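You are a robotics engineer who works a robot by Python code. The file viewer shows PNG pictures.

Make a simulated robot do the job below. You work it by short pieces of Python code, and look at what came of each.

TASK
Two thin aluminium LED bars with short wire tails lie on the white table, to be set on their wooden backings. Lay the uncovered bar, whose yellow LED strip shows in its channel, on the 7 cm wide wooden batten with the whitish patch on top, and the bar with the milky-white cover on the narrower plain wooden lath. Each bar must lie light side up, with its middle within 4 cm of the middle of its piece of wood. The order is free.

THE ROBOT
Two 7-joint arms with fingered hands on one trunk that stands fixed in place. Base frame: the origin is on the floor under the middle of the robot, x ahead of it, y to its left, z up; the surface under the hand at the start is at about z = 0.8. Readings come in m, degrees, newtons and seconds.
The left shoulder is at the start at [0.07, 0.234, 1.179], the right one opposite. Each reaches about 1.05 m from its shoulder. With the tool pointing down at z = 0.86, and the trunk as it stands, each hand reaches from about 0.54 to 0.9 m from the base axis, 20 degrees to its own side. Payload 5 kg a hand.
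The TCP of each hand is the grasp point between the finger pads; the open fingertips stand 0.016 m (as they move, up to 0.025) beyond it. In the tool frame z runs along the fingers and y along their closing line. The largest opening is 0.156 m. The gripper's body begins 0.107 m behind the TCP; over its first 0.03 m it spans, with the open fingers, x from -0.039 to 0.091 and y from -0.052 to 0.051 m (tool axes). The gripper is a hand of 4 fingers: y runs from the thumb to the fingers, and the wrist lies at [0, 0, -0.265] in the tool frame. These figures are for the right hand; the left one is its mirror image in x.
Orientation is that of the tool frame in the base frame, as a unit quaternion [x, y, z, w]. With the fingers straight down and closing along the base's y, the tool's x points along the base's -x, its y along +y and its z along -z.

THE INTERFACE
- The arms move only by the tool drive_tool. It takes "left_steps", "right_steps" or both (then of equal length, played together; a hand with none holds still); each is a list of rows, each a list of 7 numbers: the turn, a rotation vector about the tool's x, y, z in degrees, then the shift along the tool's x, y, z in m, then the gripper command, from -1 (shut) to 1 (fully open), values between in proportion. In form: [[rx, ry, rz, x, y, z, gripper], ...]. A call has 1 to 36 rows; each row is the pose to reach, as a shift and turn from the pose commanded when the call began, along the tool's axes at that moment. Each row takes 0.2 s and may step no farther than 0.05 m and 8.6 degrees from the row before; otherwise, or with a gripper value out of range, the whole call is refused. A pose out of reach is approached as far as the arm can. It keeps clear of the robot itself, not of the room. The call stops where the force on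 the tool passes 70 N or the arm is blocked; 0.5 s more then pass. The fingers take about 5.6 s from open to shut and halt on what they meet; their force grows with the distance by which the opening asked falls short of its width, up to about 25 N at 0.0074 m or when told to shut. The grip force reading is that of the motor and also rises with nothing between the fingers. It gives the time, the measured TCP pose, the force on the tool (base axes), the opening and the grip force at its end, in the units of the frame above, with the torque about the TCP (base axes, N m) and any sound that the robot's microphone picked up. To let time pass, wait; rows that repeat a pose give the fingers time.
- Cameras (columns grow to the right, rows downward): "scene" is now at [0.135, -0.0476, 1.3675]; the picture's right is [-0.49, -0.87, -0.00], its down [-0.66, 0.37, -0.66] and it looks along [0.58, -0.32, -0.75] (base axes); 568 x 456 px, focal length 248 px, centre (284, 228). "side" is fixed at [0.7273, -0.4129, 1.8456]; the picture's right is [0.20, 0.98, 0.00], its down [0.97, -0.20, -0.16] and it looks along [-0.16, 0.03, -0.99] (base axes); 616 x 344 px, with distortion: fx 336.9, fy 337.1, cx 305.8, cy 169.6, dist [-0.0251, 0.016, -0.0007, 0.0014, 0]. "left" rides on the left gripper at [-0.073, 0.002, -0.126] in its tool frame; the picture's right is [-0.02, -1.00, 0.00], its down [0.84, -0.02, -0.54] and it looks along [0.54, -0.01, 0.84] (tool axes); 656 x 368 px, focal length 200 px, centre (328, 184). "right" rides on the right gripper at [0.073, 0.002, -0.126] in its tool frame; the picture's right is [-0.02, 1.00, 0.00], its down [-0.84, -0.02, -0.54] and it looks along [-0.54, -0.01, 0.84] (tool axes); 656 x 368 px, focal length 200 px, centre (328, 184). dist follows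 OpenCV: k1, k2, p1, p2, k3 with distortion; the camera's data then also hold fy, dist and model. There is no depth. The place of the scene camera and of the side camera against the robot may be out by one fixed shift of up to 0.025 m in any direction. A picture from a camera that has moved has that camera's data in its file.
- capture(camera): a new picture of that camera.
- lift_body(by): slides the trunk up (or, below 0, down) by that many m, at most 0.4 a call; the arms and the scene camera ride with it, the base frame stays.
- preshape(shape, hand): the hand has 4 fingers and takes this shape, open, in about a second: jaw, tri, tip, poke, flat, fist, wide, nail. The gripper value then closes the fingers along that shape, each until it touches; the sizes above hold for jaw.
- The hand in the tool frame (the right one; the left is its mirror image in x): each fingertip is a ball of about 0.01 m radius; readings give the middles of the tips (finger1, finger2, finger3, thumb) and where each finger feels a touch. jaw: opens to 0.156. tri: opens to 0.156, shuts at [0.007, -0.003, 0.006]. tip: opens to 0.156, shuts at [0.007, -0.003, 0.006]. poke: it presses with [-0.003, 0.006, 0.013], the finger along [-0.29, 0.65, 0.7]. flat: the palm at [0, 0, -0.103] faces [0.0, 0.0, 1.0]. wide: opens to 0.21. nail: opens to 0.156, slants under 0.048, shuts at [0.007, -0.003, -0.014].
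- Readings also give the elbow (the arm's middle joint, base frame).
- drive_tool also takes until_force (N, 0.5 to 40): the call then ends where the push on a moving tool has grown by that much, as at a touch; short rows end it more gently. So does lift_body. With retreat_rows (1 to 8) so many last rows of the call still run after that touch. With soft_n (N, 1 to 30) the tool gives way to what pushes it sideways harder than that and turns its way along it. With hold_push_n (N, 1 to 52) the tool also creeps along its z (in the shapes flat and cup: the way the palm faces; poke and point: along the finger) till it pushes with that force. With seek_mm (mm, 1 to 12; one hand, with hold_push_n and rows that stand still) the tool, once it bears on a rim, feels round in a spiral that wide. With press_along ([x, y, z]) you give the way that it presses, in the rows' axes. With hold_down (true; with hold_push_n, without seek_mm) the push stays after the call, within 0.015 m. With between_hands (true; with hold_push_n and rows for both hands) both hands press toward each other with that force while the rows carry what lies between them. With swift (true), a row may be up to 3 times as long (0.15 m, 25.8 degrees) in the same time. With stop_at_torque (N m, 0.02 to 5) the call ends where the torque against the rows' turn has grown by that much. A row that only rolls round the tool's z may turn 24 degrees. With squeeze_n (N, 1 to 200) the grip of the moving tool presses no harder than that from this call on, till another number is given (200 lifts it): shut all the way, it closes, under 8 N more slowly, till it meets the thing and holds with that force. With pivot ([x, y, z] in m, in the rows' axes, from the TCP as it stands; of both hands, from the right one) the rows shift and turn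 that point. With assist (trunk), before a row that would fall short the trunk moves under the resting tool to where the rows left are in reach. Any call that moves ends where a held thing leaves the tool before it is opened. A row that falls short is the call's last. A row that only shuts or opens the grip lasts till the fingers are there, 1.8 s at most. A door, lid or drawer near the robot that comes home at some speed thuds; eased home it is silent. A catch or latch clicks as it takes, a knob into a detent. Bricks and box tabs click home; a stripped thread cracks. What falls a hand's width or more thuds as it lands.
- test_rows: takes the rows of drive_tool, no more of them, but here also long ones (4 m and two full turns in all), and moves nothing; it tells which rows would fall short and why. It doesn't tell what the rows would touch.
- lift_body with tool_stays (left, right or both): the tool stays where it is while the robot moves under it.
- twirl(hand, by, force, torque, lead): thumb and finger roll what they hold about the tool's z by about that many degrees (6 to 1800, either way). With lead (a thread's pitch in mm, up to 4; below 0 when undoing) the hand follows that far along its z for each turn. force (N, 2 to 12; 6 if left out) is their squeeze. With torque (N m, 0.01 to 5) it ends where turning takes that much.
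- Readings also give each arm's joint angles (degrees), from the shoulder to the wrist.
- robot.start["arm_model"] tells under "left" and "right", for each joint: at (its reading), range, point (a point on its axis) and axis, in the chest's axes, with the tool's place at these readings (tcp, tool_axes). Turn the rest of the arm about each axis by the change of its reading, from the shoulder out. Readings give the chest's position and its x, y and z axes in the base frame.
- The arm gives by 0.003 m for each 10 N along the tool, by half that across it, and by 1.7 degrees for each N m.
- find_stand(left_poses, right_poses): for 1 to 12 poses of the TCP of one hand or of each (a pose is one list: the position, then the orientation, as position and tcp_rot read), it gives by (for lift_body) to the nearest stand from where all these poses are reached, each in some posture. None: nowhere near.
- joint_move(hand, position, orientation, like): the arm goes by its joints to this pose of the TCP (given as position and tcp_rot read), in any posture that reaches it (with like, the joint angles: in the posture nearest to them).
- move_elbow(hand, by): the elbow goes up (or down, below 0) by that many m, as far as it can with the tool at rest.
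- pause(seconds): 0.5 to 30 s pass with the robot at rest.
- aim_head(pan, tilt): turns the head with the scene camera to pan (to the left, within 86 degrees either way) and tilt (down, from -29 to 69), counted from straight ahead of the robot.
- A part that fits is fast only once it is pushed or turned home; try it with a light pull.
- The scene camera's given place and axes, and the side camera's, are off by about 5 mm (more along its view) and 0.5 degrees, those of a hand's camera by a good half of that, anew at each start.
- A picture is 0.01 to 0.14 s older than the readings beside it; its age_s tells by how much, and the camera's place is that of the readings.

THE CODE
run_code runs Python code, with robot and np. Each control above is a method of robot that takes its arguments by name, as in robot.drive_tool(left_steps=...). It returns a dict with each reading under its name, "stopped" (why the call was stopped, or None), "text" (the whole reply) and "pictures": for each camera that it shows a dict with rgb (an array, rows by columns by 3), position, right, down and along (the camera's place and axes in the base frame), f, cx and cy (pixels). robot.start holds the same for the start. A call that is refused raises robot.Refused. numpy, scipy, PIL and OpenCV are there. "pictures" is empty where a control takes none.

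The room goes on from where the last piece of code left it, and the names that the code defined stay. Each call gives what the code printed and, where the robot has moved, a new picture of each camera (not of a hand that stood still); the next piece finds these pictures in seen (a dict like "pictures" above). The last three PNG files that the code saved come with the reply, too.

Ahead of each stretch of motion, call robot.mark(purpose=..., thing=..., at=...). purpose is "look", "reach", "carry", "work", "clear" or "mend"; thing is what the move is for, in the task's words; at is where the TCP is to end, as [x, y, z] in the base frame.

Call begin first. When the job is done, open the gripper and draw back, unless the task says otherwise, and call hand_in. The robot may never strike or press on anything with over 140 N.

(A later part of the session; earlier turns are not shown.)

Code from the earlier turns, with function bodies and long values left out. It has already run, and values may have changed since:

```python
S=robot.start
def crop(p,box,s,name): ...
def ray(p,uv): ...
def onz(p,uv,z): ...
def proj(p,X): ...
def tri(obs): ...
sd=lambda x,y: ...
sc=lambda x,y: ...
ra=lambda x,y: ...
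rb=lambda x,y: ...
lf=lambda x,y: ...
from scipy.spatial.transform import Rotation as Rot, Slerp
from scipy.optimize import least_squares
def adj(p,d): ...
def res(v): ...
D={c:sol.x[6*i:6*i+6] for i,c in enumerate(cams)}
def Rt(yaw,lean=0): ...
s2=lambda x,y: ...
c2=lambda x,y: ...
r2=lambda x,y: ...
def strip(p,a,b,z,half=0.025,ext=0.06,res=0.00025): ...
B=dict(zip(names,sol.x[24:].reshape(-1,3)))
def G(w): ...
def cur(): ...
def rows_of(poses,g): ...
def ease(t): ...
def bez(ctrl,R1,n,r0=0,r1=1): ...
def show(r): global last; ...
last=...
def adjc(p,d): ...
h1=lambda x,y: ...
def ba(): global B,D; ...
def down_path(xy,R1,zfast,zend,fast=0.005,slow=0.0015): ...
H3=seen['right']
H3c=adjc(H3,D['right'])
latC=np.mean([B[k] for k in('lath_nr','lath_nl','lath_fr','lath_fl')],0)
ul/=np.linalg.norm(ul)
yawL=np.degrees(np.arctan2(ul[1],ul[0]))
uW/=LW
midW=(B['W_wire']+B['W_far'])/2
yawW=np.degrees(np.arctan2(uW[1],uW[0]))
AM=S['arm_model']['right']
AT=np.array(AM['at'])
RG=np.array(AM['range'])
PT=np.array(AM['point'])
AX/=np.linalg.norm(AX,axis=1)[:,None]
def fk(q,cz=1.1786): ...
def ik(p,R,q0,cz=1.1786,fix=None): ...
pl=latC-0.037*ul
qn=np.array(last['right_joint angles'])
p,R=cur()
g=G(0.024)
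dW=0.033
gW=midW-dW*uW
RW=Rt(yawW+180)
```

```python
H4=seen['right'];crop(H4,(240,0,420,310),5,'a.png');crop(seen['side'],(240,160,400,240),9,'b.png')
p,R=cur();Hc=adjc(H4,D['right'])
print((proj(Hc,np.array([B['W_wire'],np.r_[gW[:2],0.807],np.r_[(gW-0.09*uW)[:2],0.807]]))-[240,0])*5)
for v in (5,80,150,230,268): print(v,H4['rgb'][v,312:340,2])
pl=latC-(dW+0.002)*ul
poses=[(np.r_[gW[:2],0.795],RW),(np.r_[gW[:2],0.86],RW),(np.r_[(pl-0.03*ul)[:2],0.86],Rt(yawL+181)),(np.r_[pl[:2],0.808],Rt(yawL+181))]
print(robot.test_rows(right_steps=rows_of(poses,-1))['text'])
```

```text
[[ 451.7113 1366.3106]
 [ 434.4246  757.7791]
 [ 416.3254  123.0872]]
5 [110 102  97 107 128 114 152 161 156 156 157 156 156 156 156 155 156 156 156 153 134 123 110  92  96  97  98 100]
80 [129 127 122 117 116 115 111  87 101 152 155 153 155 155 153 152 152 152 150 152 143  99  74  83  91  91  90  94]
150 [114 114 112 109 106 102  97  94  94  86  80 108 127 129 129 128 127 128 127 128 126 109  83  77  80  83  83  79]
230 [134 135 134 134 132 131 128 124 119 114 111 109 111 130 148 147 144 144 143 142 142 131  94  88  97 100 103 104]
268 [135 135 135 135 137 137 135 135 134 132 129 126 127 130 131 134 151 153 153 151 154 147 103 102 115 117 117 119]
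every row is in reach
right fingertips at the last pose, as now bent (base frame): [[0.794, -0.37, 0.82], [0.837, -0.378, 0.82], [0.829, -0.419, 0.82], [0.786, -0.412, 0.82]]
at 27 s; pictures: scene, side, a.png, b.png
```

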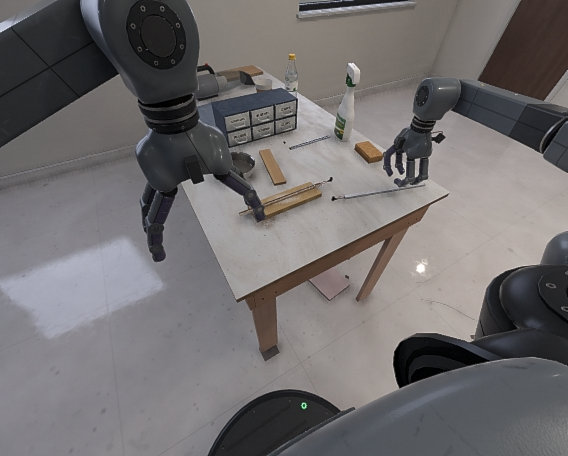

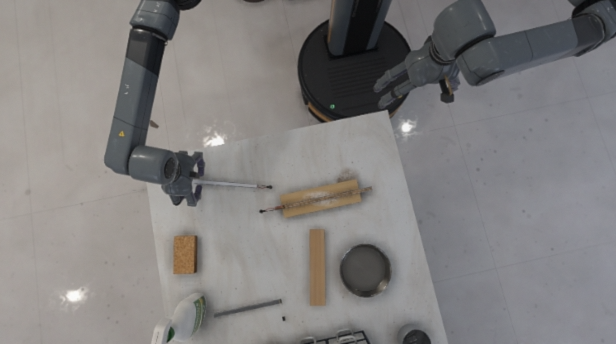

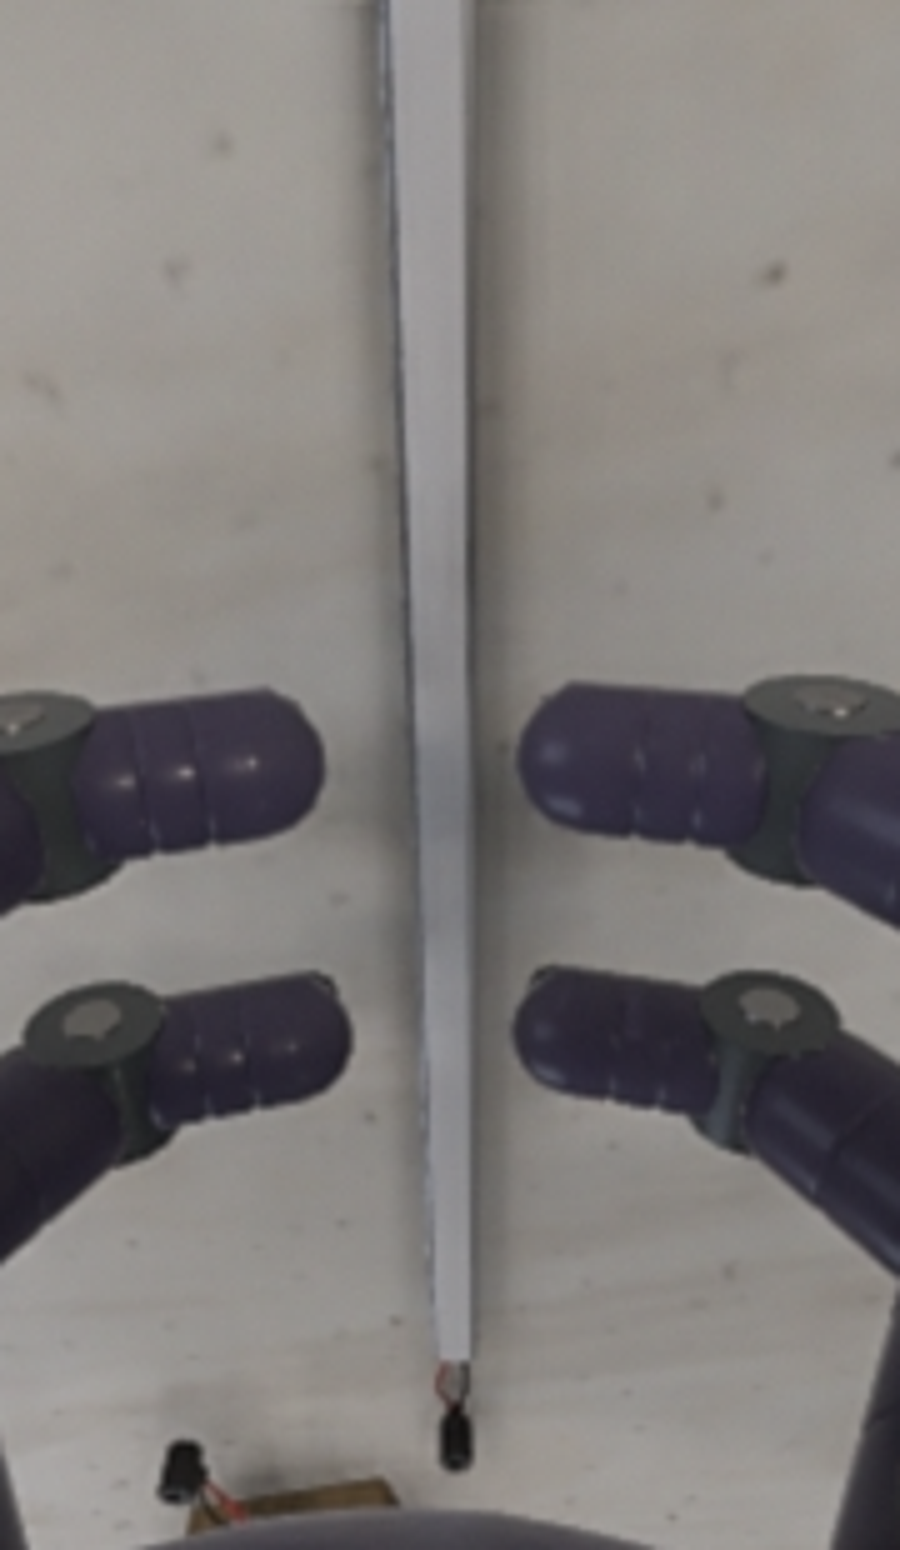

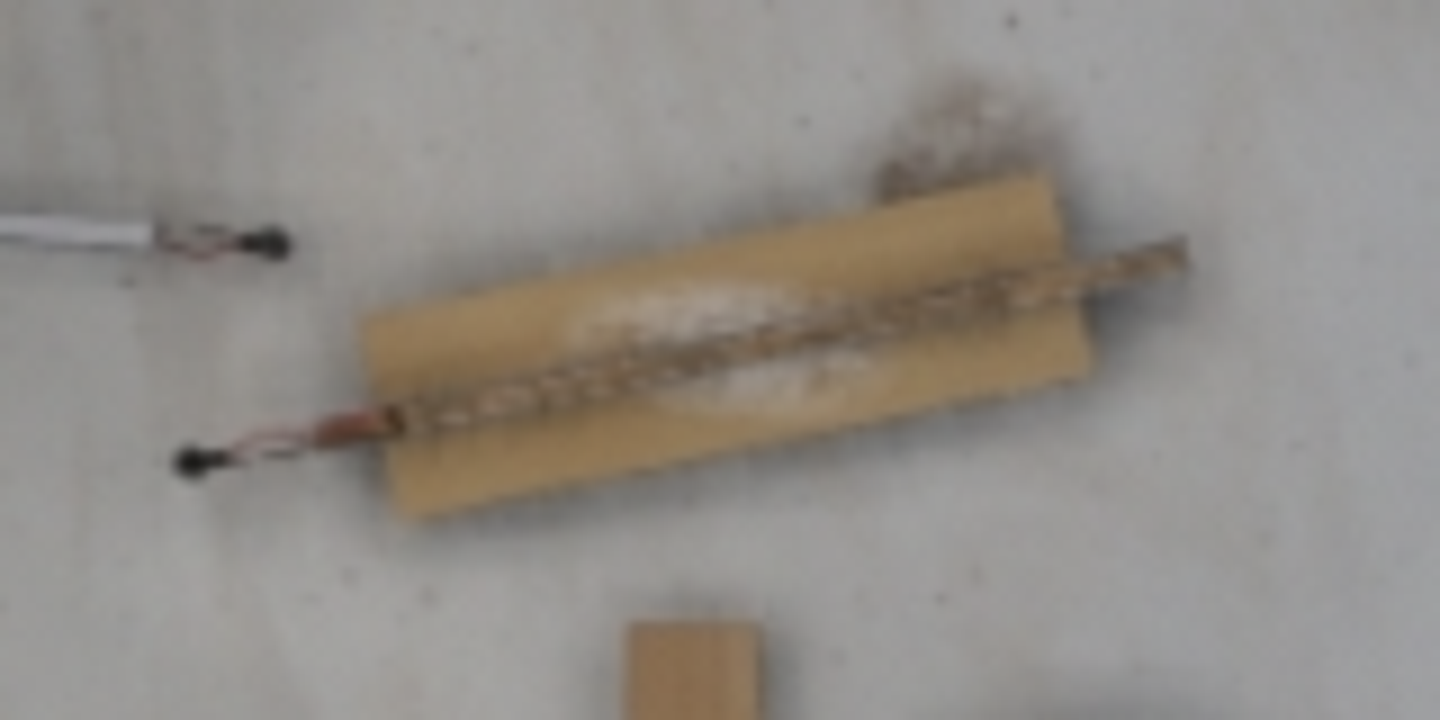

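```python
h4=lambda x,y:(240+x/5,y/5)
a=onz(Hc,h4(427,25),0.807);b=onz(Hc,h4(455,1360),0.807);m=onz(Hc,h4(442,755),0.807)
u=(b-a)/np.linalg.norm(b-a);yawW=np.degrees(np.arctan2(u[1],u[0]));RW=Rt(yawW+180)
g2=a+u*((gW-a)@u);print(a,b,m,yawW,g2,R.inv().apply(g2-p),(b-g2)@u)
robot.mark(purpose='reach',thing='LED bar with the milky-white cover',at=[float(g2[0]),float(g2[1]),0.795])
show(robot.drive_tool(right_steps=rows_of(down_path(g2[:2],RW,0.801,0.788),G(0.024)),until_force=3))
if last['stopped'] and abs(last['right_position'][2]-0.795)<0.002:
    show(robot.drive_tool(right_steps=[[0,0,0,0,0,0,-1]]*3,squeeze_n=7.5,hold_push_n=3))
H5=robot.capture(camera='right')['pictures']['right'];crop(H5,(240,0,420,320),5,'a.png')
```

```text
[ 0.4933 -0.8055  0.807 ] [ 0.5721 -0.5338  0.807 ] [ 0.521  -0.7103  0.807 ] 73.82551066468267 [ 0.5211 -0.7098  0.807 ] [0.0005 0.0022 0.0382] 0.1832583763637905
stopped: stopped in row 15 (right hand): the force on the tool changed by as much as was asked; the commanded pose now lies on the row's line, as far along as the tool got
t: 30.6
right_position: [0.5194, -0.711, 0.7959]
right_tcp_rot: [-0.6, 0.8, 0.0, -0.003]
right_contact_force: [1.0, -0.5, 1.1]
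right_torque: [0.01, 0.0, 0.01]
right_gripper_width: 0.024
right_grip_force: 0.1
right_shape: nail
right_fingertips: [[0.023, 0.022, -0.0141], [-0.022, 0.0206, -0.0138], [-0.0231, -0.021, -0.0144], [0.0218, -0.0219, -0.0141]]
right_touch: [-, [-0.0224, 0.0207, -0.0043], -, -]
right_joint angles: [62.2, 84.9, -76.1, 62.7, -86.0, 76.8, -6.7]
right_elbow: [0.1311, -0.5808, 1.1561]
right joints allow a turn about the tool's z of: [170.0, -160.0]
trunk travel left (down, up): [-0.565, 0.375]
chest position: [0.001, -0.0001, 1.1784]
stopped in row 15 (right hand): the force on the tool changed by as much as was asked; the commanded pose now lies on the row's line, as far along as the tool got
stopped: None
t: 32.3
right_position: [0.5199, -0.7096, 0.7949]
right_tcp_rot: [-0.599, 0.8, 0.0, -0.003]
right_contact_force: [-0.1, 0.0, 2.6]
right_mean force: [0.27, 0.31, 1.79]
right_torque: [0.02, -0.02, -0.05]
right_gripper_width: 0.0092
right_grip_force: 7.7
right_shape: nail
right_fingertips: [[0.0216, 0.0128, -0.0153], [-0.0219, 0.0128, -0.0142], [-0.0224, -0.0138, -0.0142], [0.0224, -0.0138, -0.015]]
right_touch: [[0.0219, 0.0052, -0.0114], [-0.0222, 0.0057, -0.0116], [-0.0213, -0.0072, -0.0103], [0.0222, -0.0071, -0.0128]]
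right_joint angles: [62.0, 85.1, -76.2, 62.9, -85.9, 76.6, -6.6]
right_elbow: [0.13, -0.5803, 1.1537]
right joints allow a turn about the tool's z of: [170.0, -160.0]
trunk travel left (down, up): [-0.565, 0.375]
chest position: [0.0009, -0.0001, 1.1785]
at 32 s; pictures: scene, right, side, a.png
```

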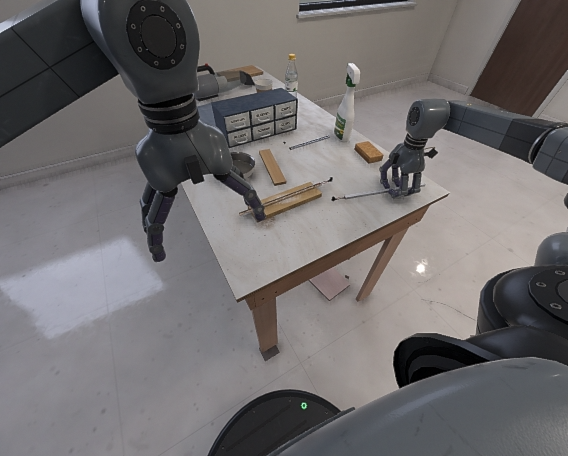

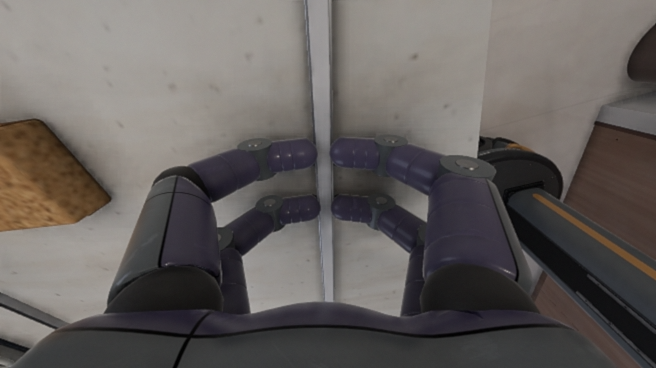

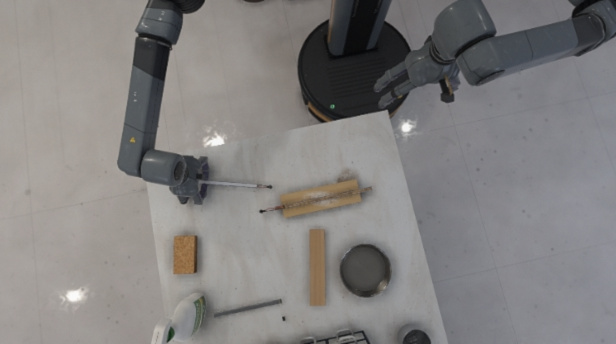

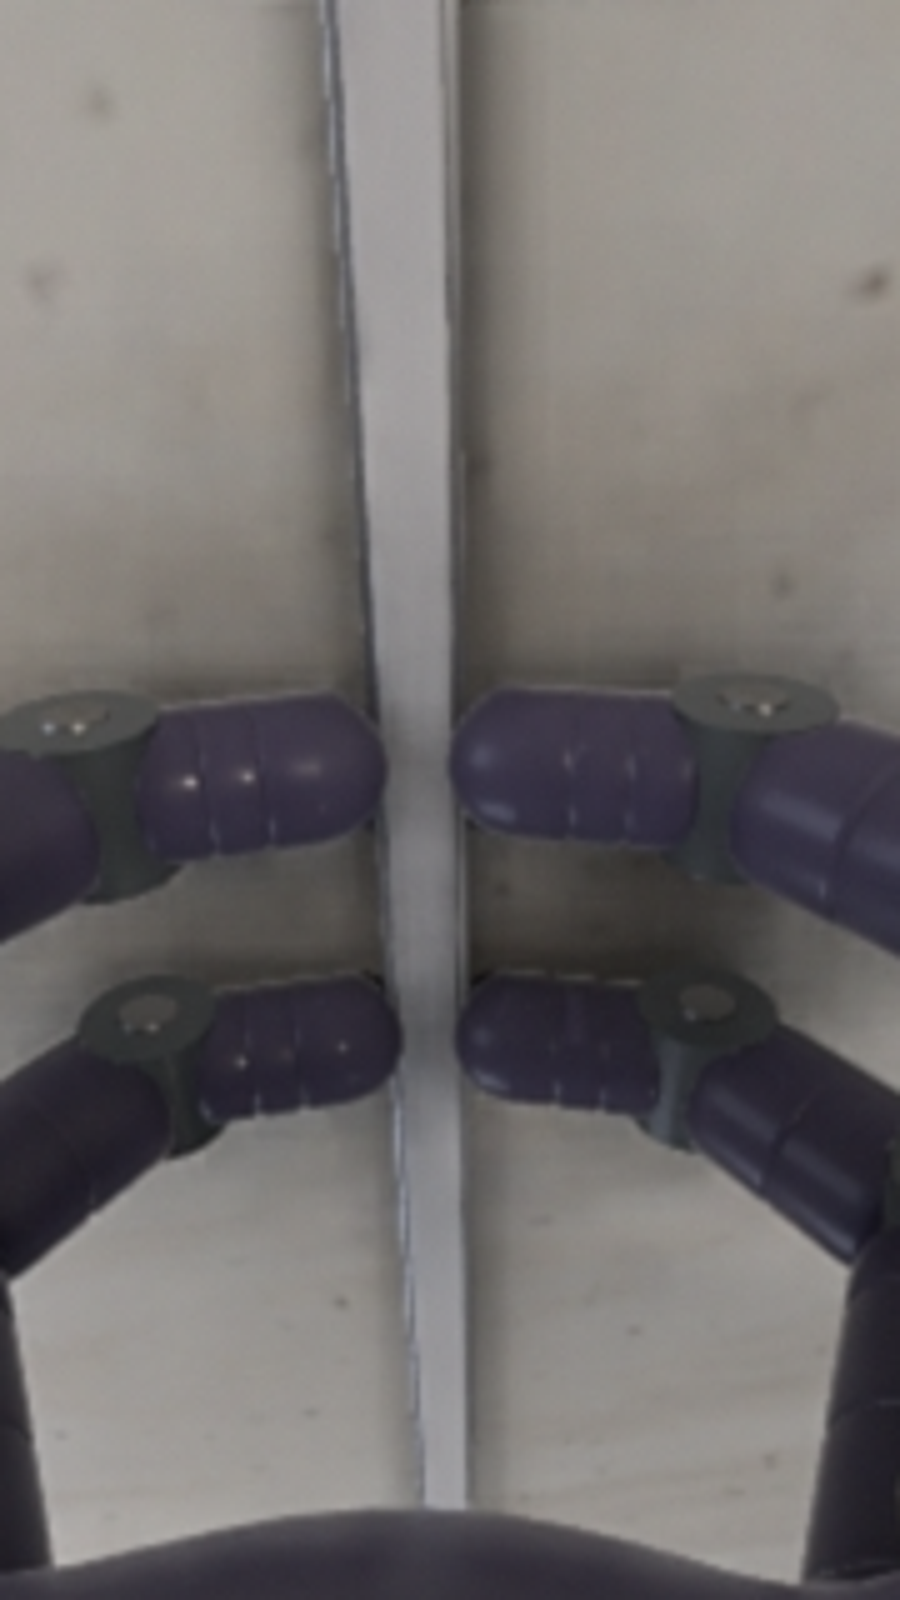

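```python
robot.mark(purpose='carry',thing='LED bar with the milky-white cover',at=[float(pl[0]),float(pl[1]),0.808])
show(robot.drive_tool(right_steps=[[0,0,0,0,0,-z,-1] for z in (0.004,0.012,0.02,0.028,0.036)]))
def caps():
    return {c:robot.capture(camera=c)['pictures'][c] for c in ('right','side','scene')}
C6=caps();crop(C6['right'],(240,0,420,320),4,'a.png');crop(C6['side'],(150,150,310,230),9,'b.png');crop(C6['scene'],(310,160,450,220),10,'c.png')
```

```text
stopped: None
t: 33.8
right_position: [0.5207, -0.7106, 0.8297]
right_tcp_rot: [-0.6, 0.8, 0.0, -0.003]
right_contact_force: [0.4, 0.6, 0.1]
right_torque: [-0.08, -0.02, -0.03]
right_gripper_width: 0.0088
right_grip_force: 7.2
right_shape: nail
right_fingertips: [[0.0216, 0.0128, -0.0153], [-0.0223, 0.0122, -0.0134], [-0.0224, -0.0138, -0.0142], [0.0224, -0.0138, -0.015]]
right_touch: [[0.0189, 0.0049, -0.0083], [-0.0234, 0.006, -0.0105], [-0.0204, -0.006, -0.0105], [0.0223, -0.0069, -0.0084]]
right_joint angles: [64.0, 86.4, -73.9, 64.5, -87.5, 80.6, -6.1]
right_elbow: [0.1231, -0.5801, 1.1623]
right joints allow a turn about the tool's z of: [170.0, -160.0]
trunk travel left (down, up): [-0.565, 0.375]
chest position: [0.0012, -0.0003, 1.1784]
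at 34 s; pictures: scene, right, side, a.png, b.png, c.png
```

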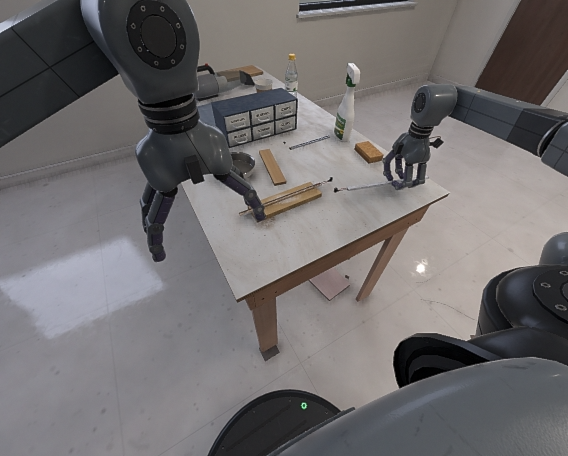

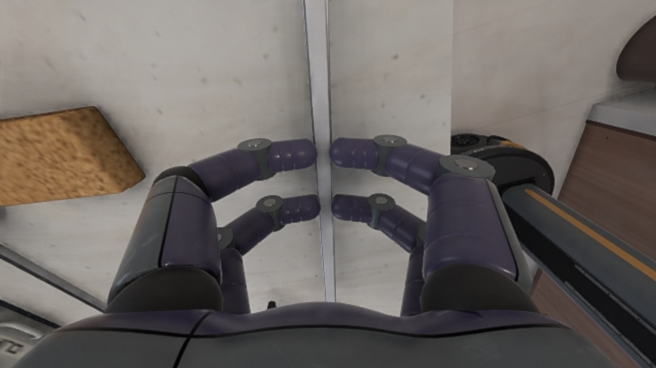

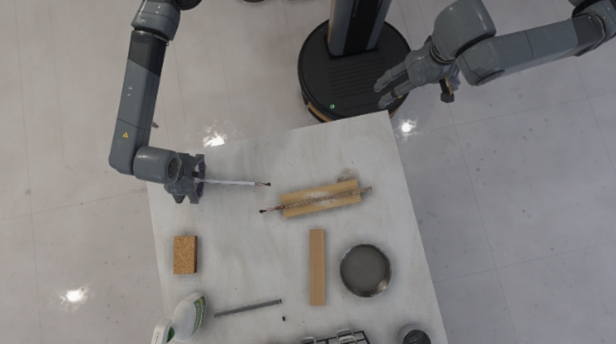

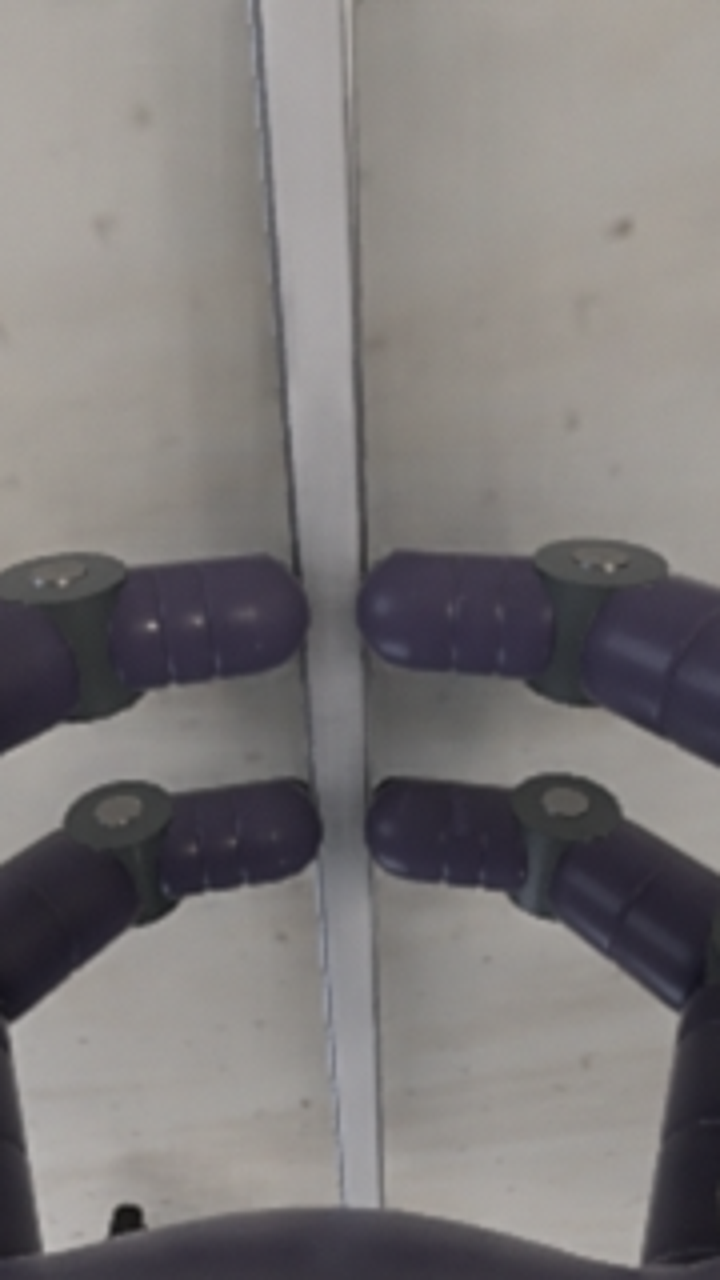

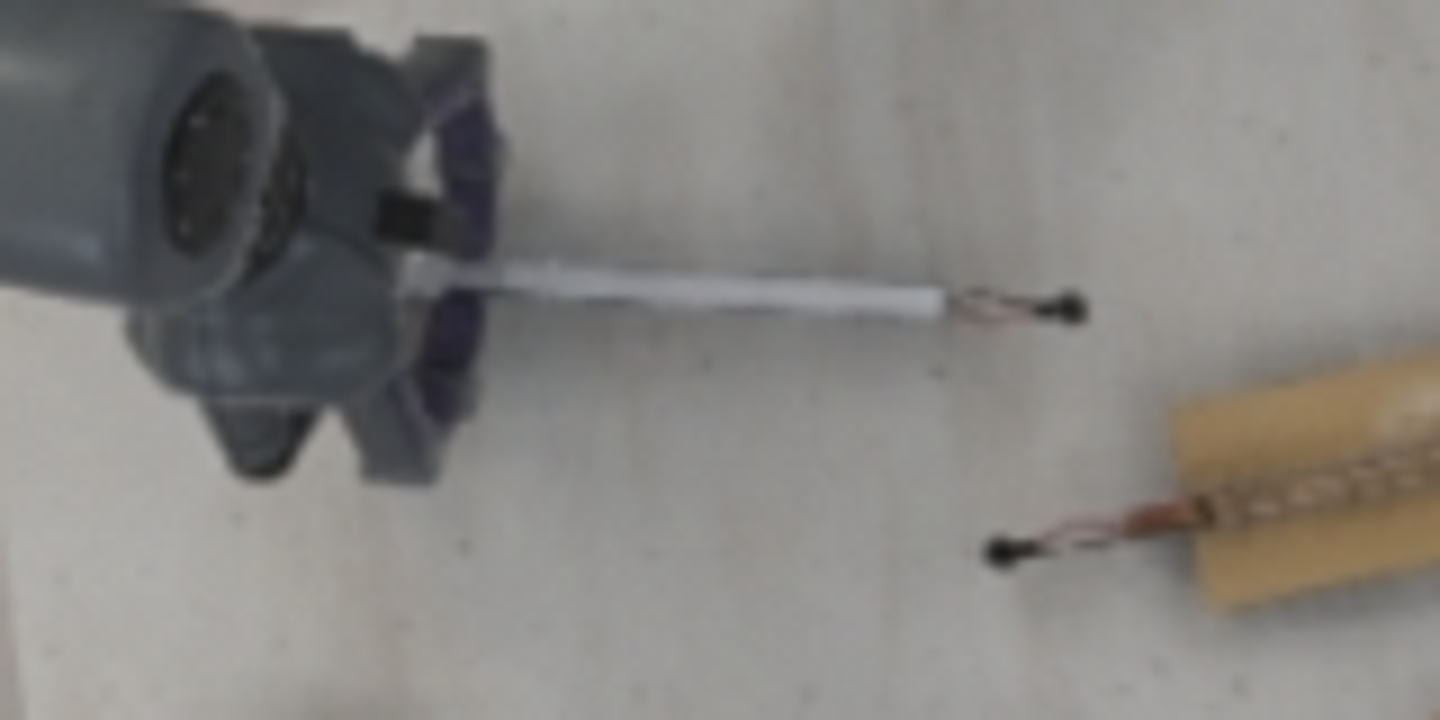

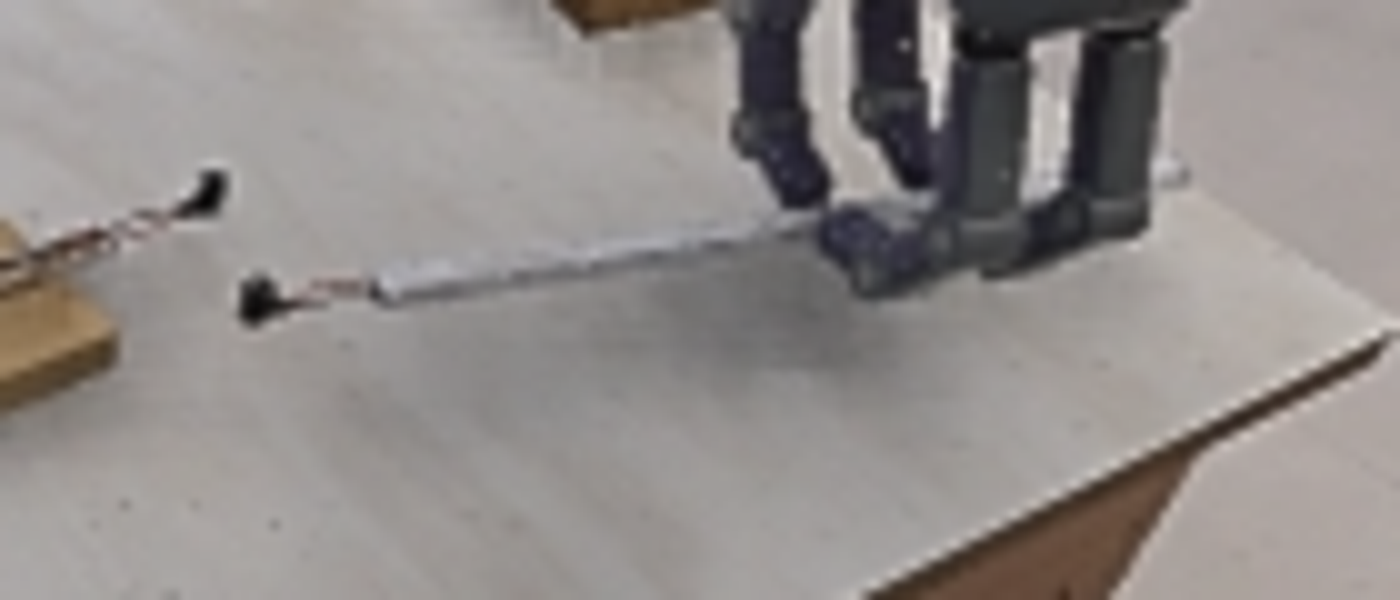

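```python
p,R=cur();A={c:adjc(C6[c],D[c]) for c in C6}
X,r=tri([(A['side'],(150+945/9,150+302/9)),(A['scene'],(310+380/10,160+280/10))]);print('wire end',X,r,R.inv().apply(X-p))
X,r=tri([(A['side'],(150+1071/9,150+309/9)),(A['scene'],(310+258/10,160+299/10))]);print('plug',X,r,R.inv().apply(X-p))
for uv in [(303,5),(361,1200)]:
    X=onz(A['right'],(240+uv[0]/4,uv[1]/4),p[2]+0.012);print(R.inv().apply(X-p))
def tray(uv):
    o,d=ray(A['right'],uv);return R.inv().apply(o-p),R.inv().apply(d)
def pair(u1,u2):
    (o1,d1),(o2,d2)=tray(u1),tray(u2);o2=o2+[0.044,0,0]
    s=np.linalg.lstsq(np.stack([d1,-d2],1),o2-o1,rcond=None)[0];return o1+s[0]*d1,o2+s[1]*d2
print('open distal joint -y',pair(h1(110,718),h1(195,1020)),'+y',pair(h1(925,697),h1(868,1010)))
print('shut distal joint -y',pair(h4(70,720),h4(148,1012)),'+y',pair(h4(752,698),h4(707,1003)))
for uv in [(481,170),(464,164)]:
    o,d=tray(uv);print('middle joint',o+d*(0.034-o[0])/d[0])
bw=onz(A['side'],s2(958,408),0.841);rb_=np.linalg.norm(bw-onz(A['side'],s2(698,400),0.841));nl=np.array([-ul[1],ul[0],0])
print('bowl',bw,rb_,(bw-latC)@ul,(bw-latC)@nl)
for z in (0.835,0.84,0.845):
    c=onz(A['side'],s2(958,408),z);ring=c+rb_*np.array([[np.cos(a),np.sin(a),0] for a in np.linspace(0,6.28,200)])
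    uv=proj(H3c,ring);print(z,uv[uv[:,1].argmin()],((proj(A['scene'],ring)-[205,85])*12)[:,1].min())
crop(H3,(0,170,160,330),6,'a.png')
```

```text
wire end [ 0.5703 -0.5337  0.8476] [0. 0.] [-0.1836  0.002  -0.0187]
plug [ 0.5812 -0.4931  0.8483] [0.0001 0.0001] [-0.2256  0.0029 -0.0197]
[ 0.0916 -0.0003 -0.0116]
[-0.1613  0.0031 -0.0128]
open distal joint -y (array([ 0.0301, -0.0449, -0.0228]), array([ 0.0301, -0.0443, -0.0226])) +y (array([ 0.0312,  0.0469, -0.0238]), array([ 0.0312,  0.0476, -0.0241]))
shut distal joint -y (array([ 0.0283, -0.0395, -0.0193]), array([ 0.0284, -0.0383, -0.0188])) +y (array([ 0.0301,  0.0398, -0.0208]), array([ 0.0301,  0.0402, -0.0209]))
middle joint [ 0.034   0.0619 -0.0644]
middle joint [ 0.034   0.0584 -0.0593]
bowl [ 0.8825 -0.2683  0.841 ] 0.07472059376545909 0.008228612996767552 0.1376727359723885
0.835 [  5.626  204.6819] 819.2829394927596
0.84 [ -3.9605 208.375 ] 805.9867928355438
0.845 [-14.2045 212.3212] 792.5772378671763
at 34 s; pictures: a.png
```

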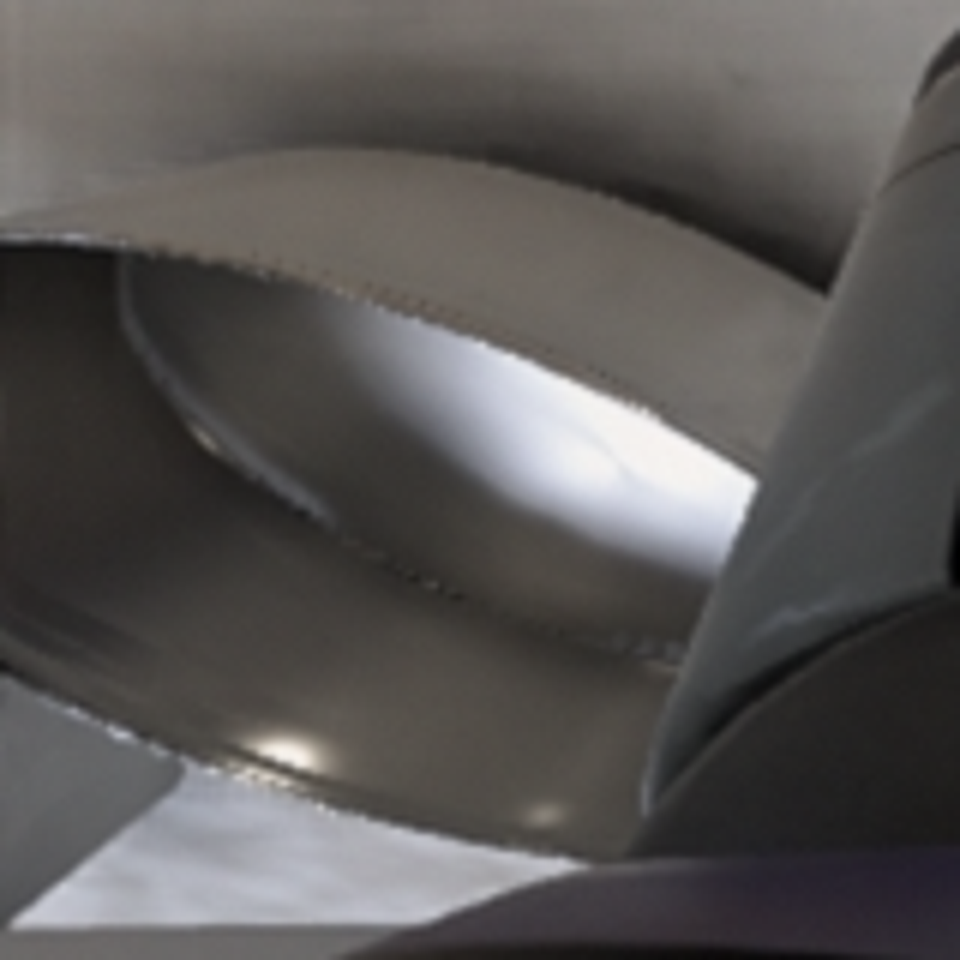

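```python
RL=Rt(yawL+180+0.7,1.2)
pl=latC-(dW+0.002)*ul-0.005*nl;pl[2]=0.809
hov=pl-0.013*ul-0.003*nl;hov[2]=0.832
path=bez([p+[0.005,0.005,0.07],np.r_[(hov-0.05*ul-0.03*nl)[:2],0.90],hov],RL,24,0.05,0.9)
for pp,RR in path:
    print(pp,pp+RR.apply([-0.232,0.003,-0.01]),pp+RR.apply([0.12,0,0]))
print(robot.test_rows(right_steps=rows_of(path+[(pl+[0,0,0.012],RL),(pl-[0,0,0.005],RL)],-1))['text'])
print(ik(pl,RL,np.array([80,29,-80,21,-98,83,94.])))
```

```text
[ 0.5208 -0.7105  0.8308] [ 0.5829 -0.4869  0.8397] [ 0.4872 -0.8257  0.8313]
[ 0.5212 -0.71    0.8338] [ 0.5848 -0.4868  0.8426] [ 0.4869 -0.825   0.8343]
[ 0.5225 -0.7084  0.8383] [ 0.5918 -0.487   0.8472] [ 0.4852 -0.8225  0.839 ]
[ 0.5252 -0.7051  0.8441] [ 0.604  -0.4868  0.8528] [ 0.4829 -0.8174  0.8448]
[ 0.5299 -0.6991  0.8506] [ 0.6214 -0.4858  0.8592] [ 0.4811 -0.8087  0.8514]
[ 0.5372 -0.6897  0.8574] [ 0.6439 -0.4836  0.8658] [ 0.4807 -0.7956  0.8583]
[ 0.5475 -0.6766  0.864 ] [ 0.671  -0.4801  0.8722] [ 0.4824 -0.7774  0.865 ]
[ 0.561  -0.6596  0.8701] [ 0.702  -0.4752  0.878 ] [ 0.4868 -0.7539  0.8712]
[ 0.5775 -0.6387  0.8753] [ 0.7362 -0.4694  0.8828] [ 0.4943 -0.7253  0.8765]
[ 0.5967 -0.6147  0.8792] [ 0.7722 -0.4629  0.8865] [ 0.505  -0.6921  0.8806]
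[ 0.6181 -0.5884  0.8817] [ 0.8089 -0.4562  0.8887] [ 0.5186 -0.6555  0.8832]
[ 0.6409 -0.5607  0.8826] [ 0.8449 -0.4499  0.8893] [ 0.5347 -0.6166  0.8843]
[ 0.6643 -0.5328  0.8819] [ 0.8789 -0.4444  0.8883] [ 0.5527 -0.5771  0.8838]
[ 0.6873 -0.5059  0.8797] [ 0.91   -0.4403  0.8858] [ 0.5718 -0.5384  0.8817]
[ 0.7093 -0.4811  0.876 ] [ 0.9374 -0.4376  0.8819] [ 0.5912 -0.5021  0.8781]
[ 0.7295 -0.4593  0.8711] [ 0.9605 -0.4366  0.8768] [ 0.6099 -0.4695  0.8733]
[ 0.7472 -0.441   0.8653] [ 0.9794 -0.4371  0.8708] [ 0.6273 -0.4414  0.8676]
[ 0.7623 -0.4265  0.8589] [ 0.9941 -0.4388  0.8642] [ 0.6425 -0.4186  0.8613]
[ 0.7744 -0.4157  0.8523] [ 1.0052 -0.4409  0.8575] [ 0.6553 -0.4012  0.8547]
[ 0.7838 -0.4084  0.846 ] [ 1.0134 -0.4428  0.8512] [ 0.6654 -0.3891  0.8485]
[ 0.7906 -0.4038  0.8404] [ 1.0194 -0.4433  0.8455] [ 0.6726 -0.3819  0.8429]
[ 0.7951 -0.4013  0.8359] [ 1.0237 -0.4417  0.8411] [ 0.6772 -0.379   0.8384]
[ 0.7977 -0.4002  0.833 ] [ 1.0263 -0.4405  0.8382] [ 0.6798 -0.3779  0.8355]
[ 0.7985 -0.3999  0.832 ] [ 1.0272 -0.4402  0.8371] [ 0.6806 -0.3775  0.8345]
every row is in reach
right fingertips at the last pose, as now bent (base frame): [[0.791, -0.382, 0.821], [0.835, -0.389, 0.819], [0.83, -0.416, 0.819], [0.787, -0.408, 0.821]]
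(array([ 80.471 ,  24.7522, -79.8966,  13.4771, -97.9385,  84.2214,  89.1807]), np.float64(0.00011837066532418087))
at 34 s; pictures: scene, side
```

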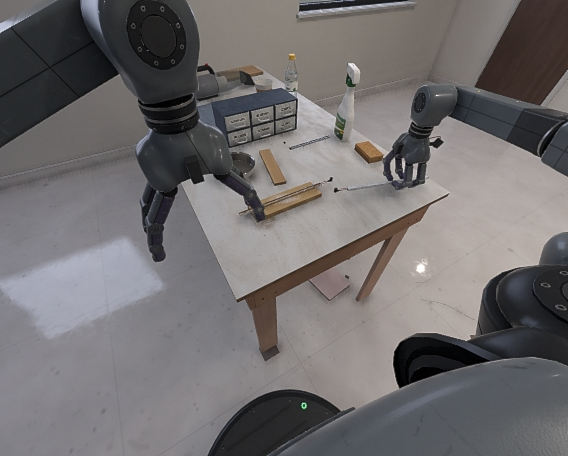

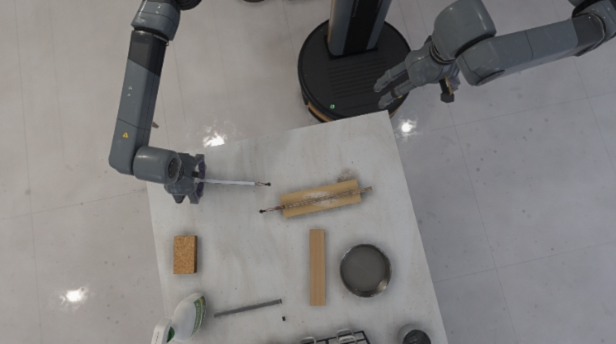

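```python
hov=pl-0.016*ul-0.002*nl;hov[2]=0.833
path=bez([p+[0.005,0.005,0.07],np.r_[(hov-0.05*ul-0.03*nl)[:2],0.90],hov],RL,24,0.05,0.92)
robot.mark(purpose='carry',thing='LED bar with the milky-white cover',at=[float(v) for v in pl])
show(robot.drive_tool(right_steps=rows_of(path,-1)))
C7=caps();crop(C7['right'],(130,0,560,320),3,'a.png');crop(C7['side'],(250,180,410,344),8,'b.png');crop(C7['scene'],(215,100,345,220),10,'c.png')
```

```text
stopped: None
t: 38.9
right_position: [0.7959, -0.3959, 0.8332]
right_tcp_rot: [0.091, 0.996, 0.001, -0.01]
right_contact_force: [0.6, 0.5, 0.6]
right_torque: [-0.01, 0.03, -0.01]
right_gripper_width: 0.0075
right_grip_force: 7.3
right_shape: nail
right_fingertips: [[0.0219, 0.0114, -0.0142], [-0.0224, 0.012, -0.0145], [-0.0223, -0.0135, -0.0136], [0.0217, -0.0139, -0.0135]]
right_touch: [[0.0187, 0.0046, -0.0063], [-0.0268, 0.0062, -0.0055], [-0.0166, -0.0069, -0.0059], [0.0268, -0.0071, -0.0064]]
right_joint angles: [78.5, 33.2, -72.1, 29.9, -104.6, 88.5, 95.8]
right_elbow: [0.3776, -0.3982, 1.1278]
right joints allow a turn about the tool's z of: [70.0, -260.0]
trunk travel left (down, up): [-0.565, 0.375]
chest position: [0.0003, 0.0005, 1.1774]
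at 39 s; pictures: scene, right, side, a.png, b.png, c.png
```

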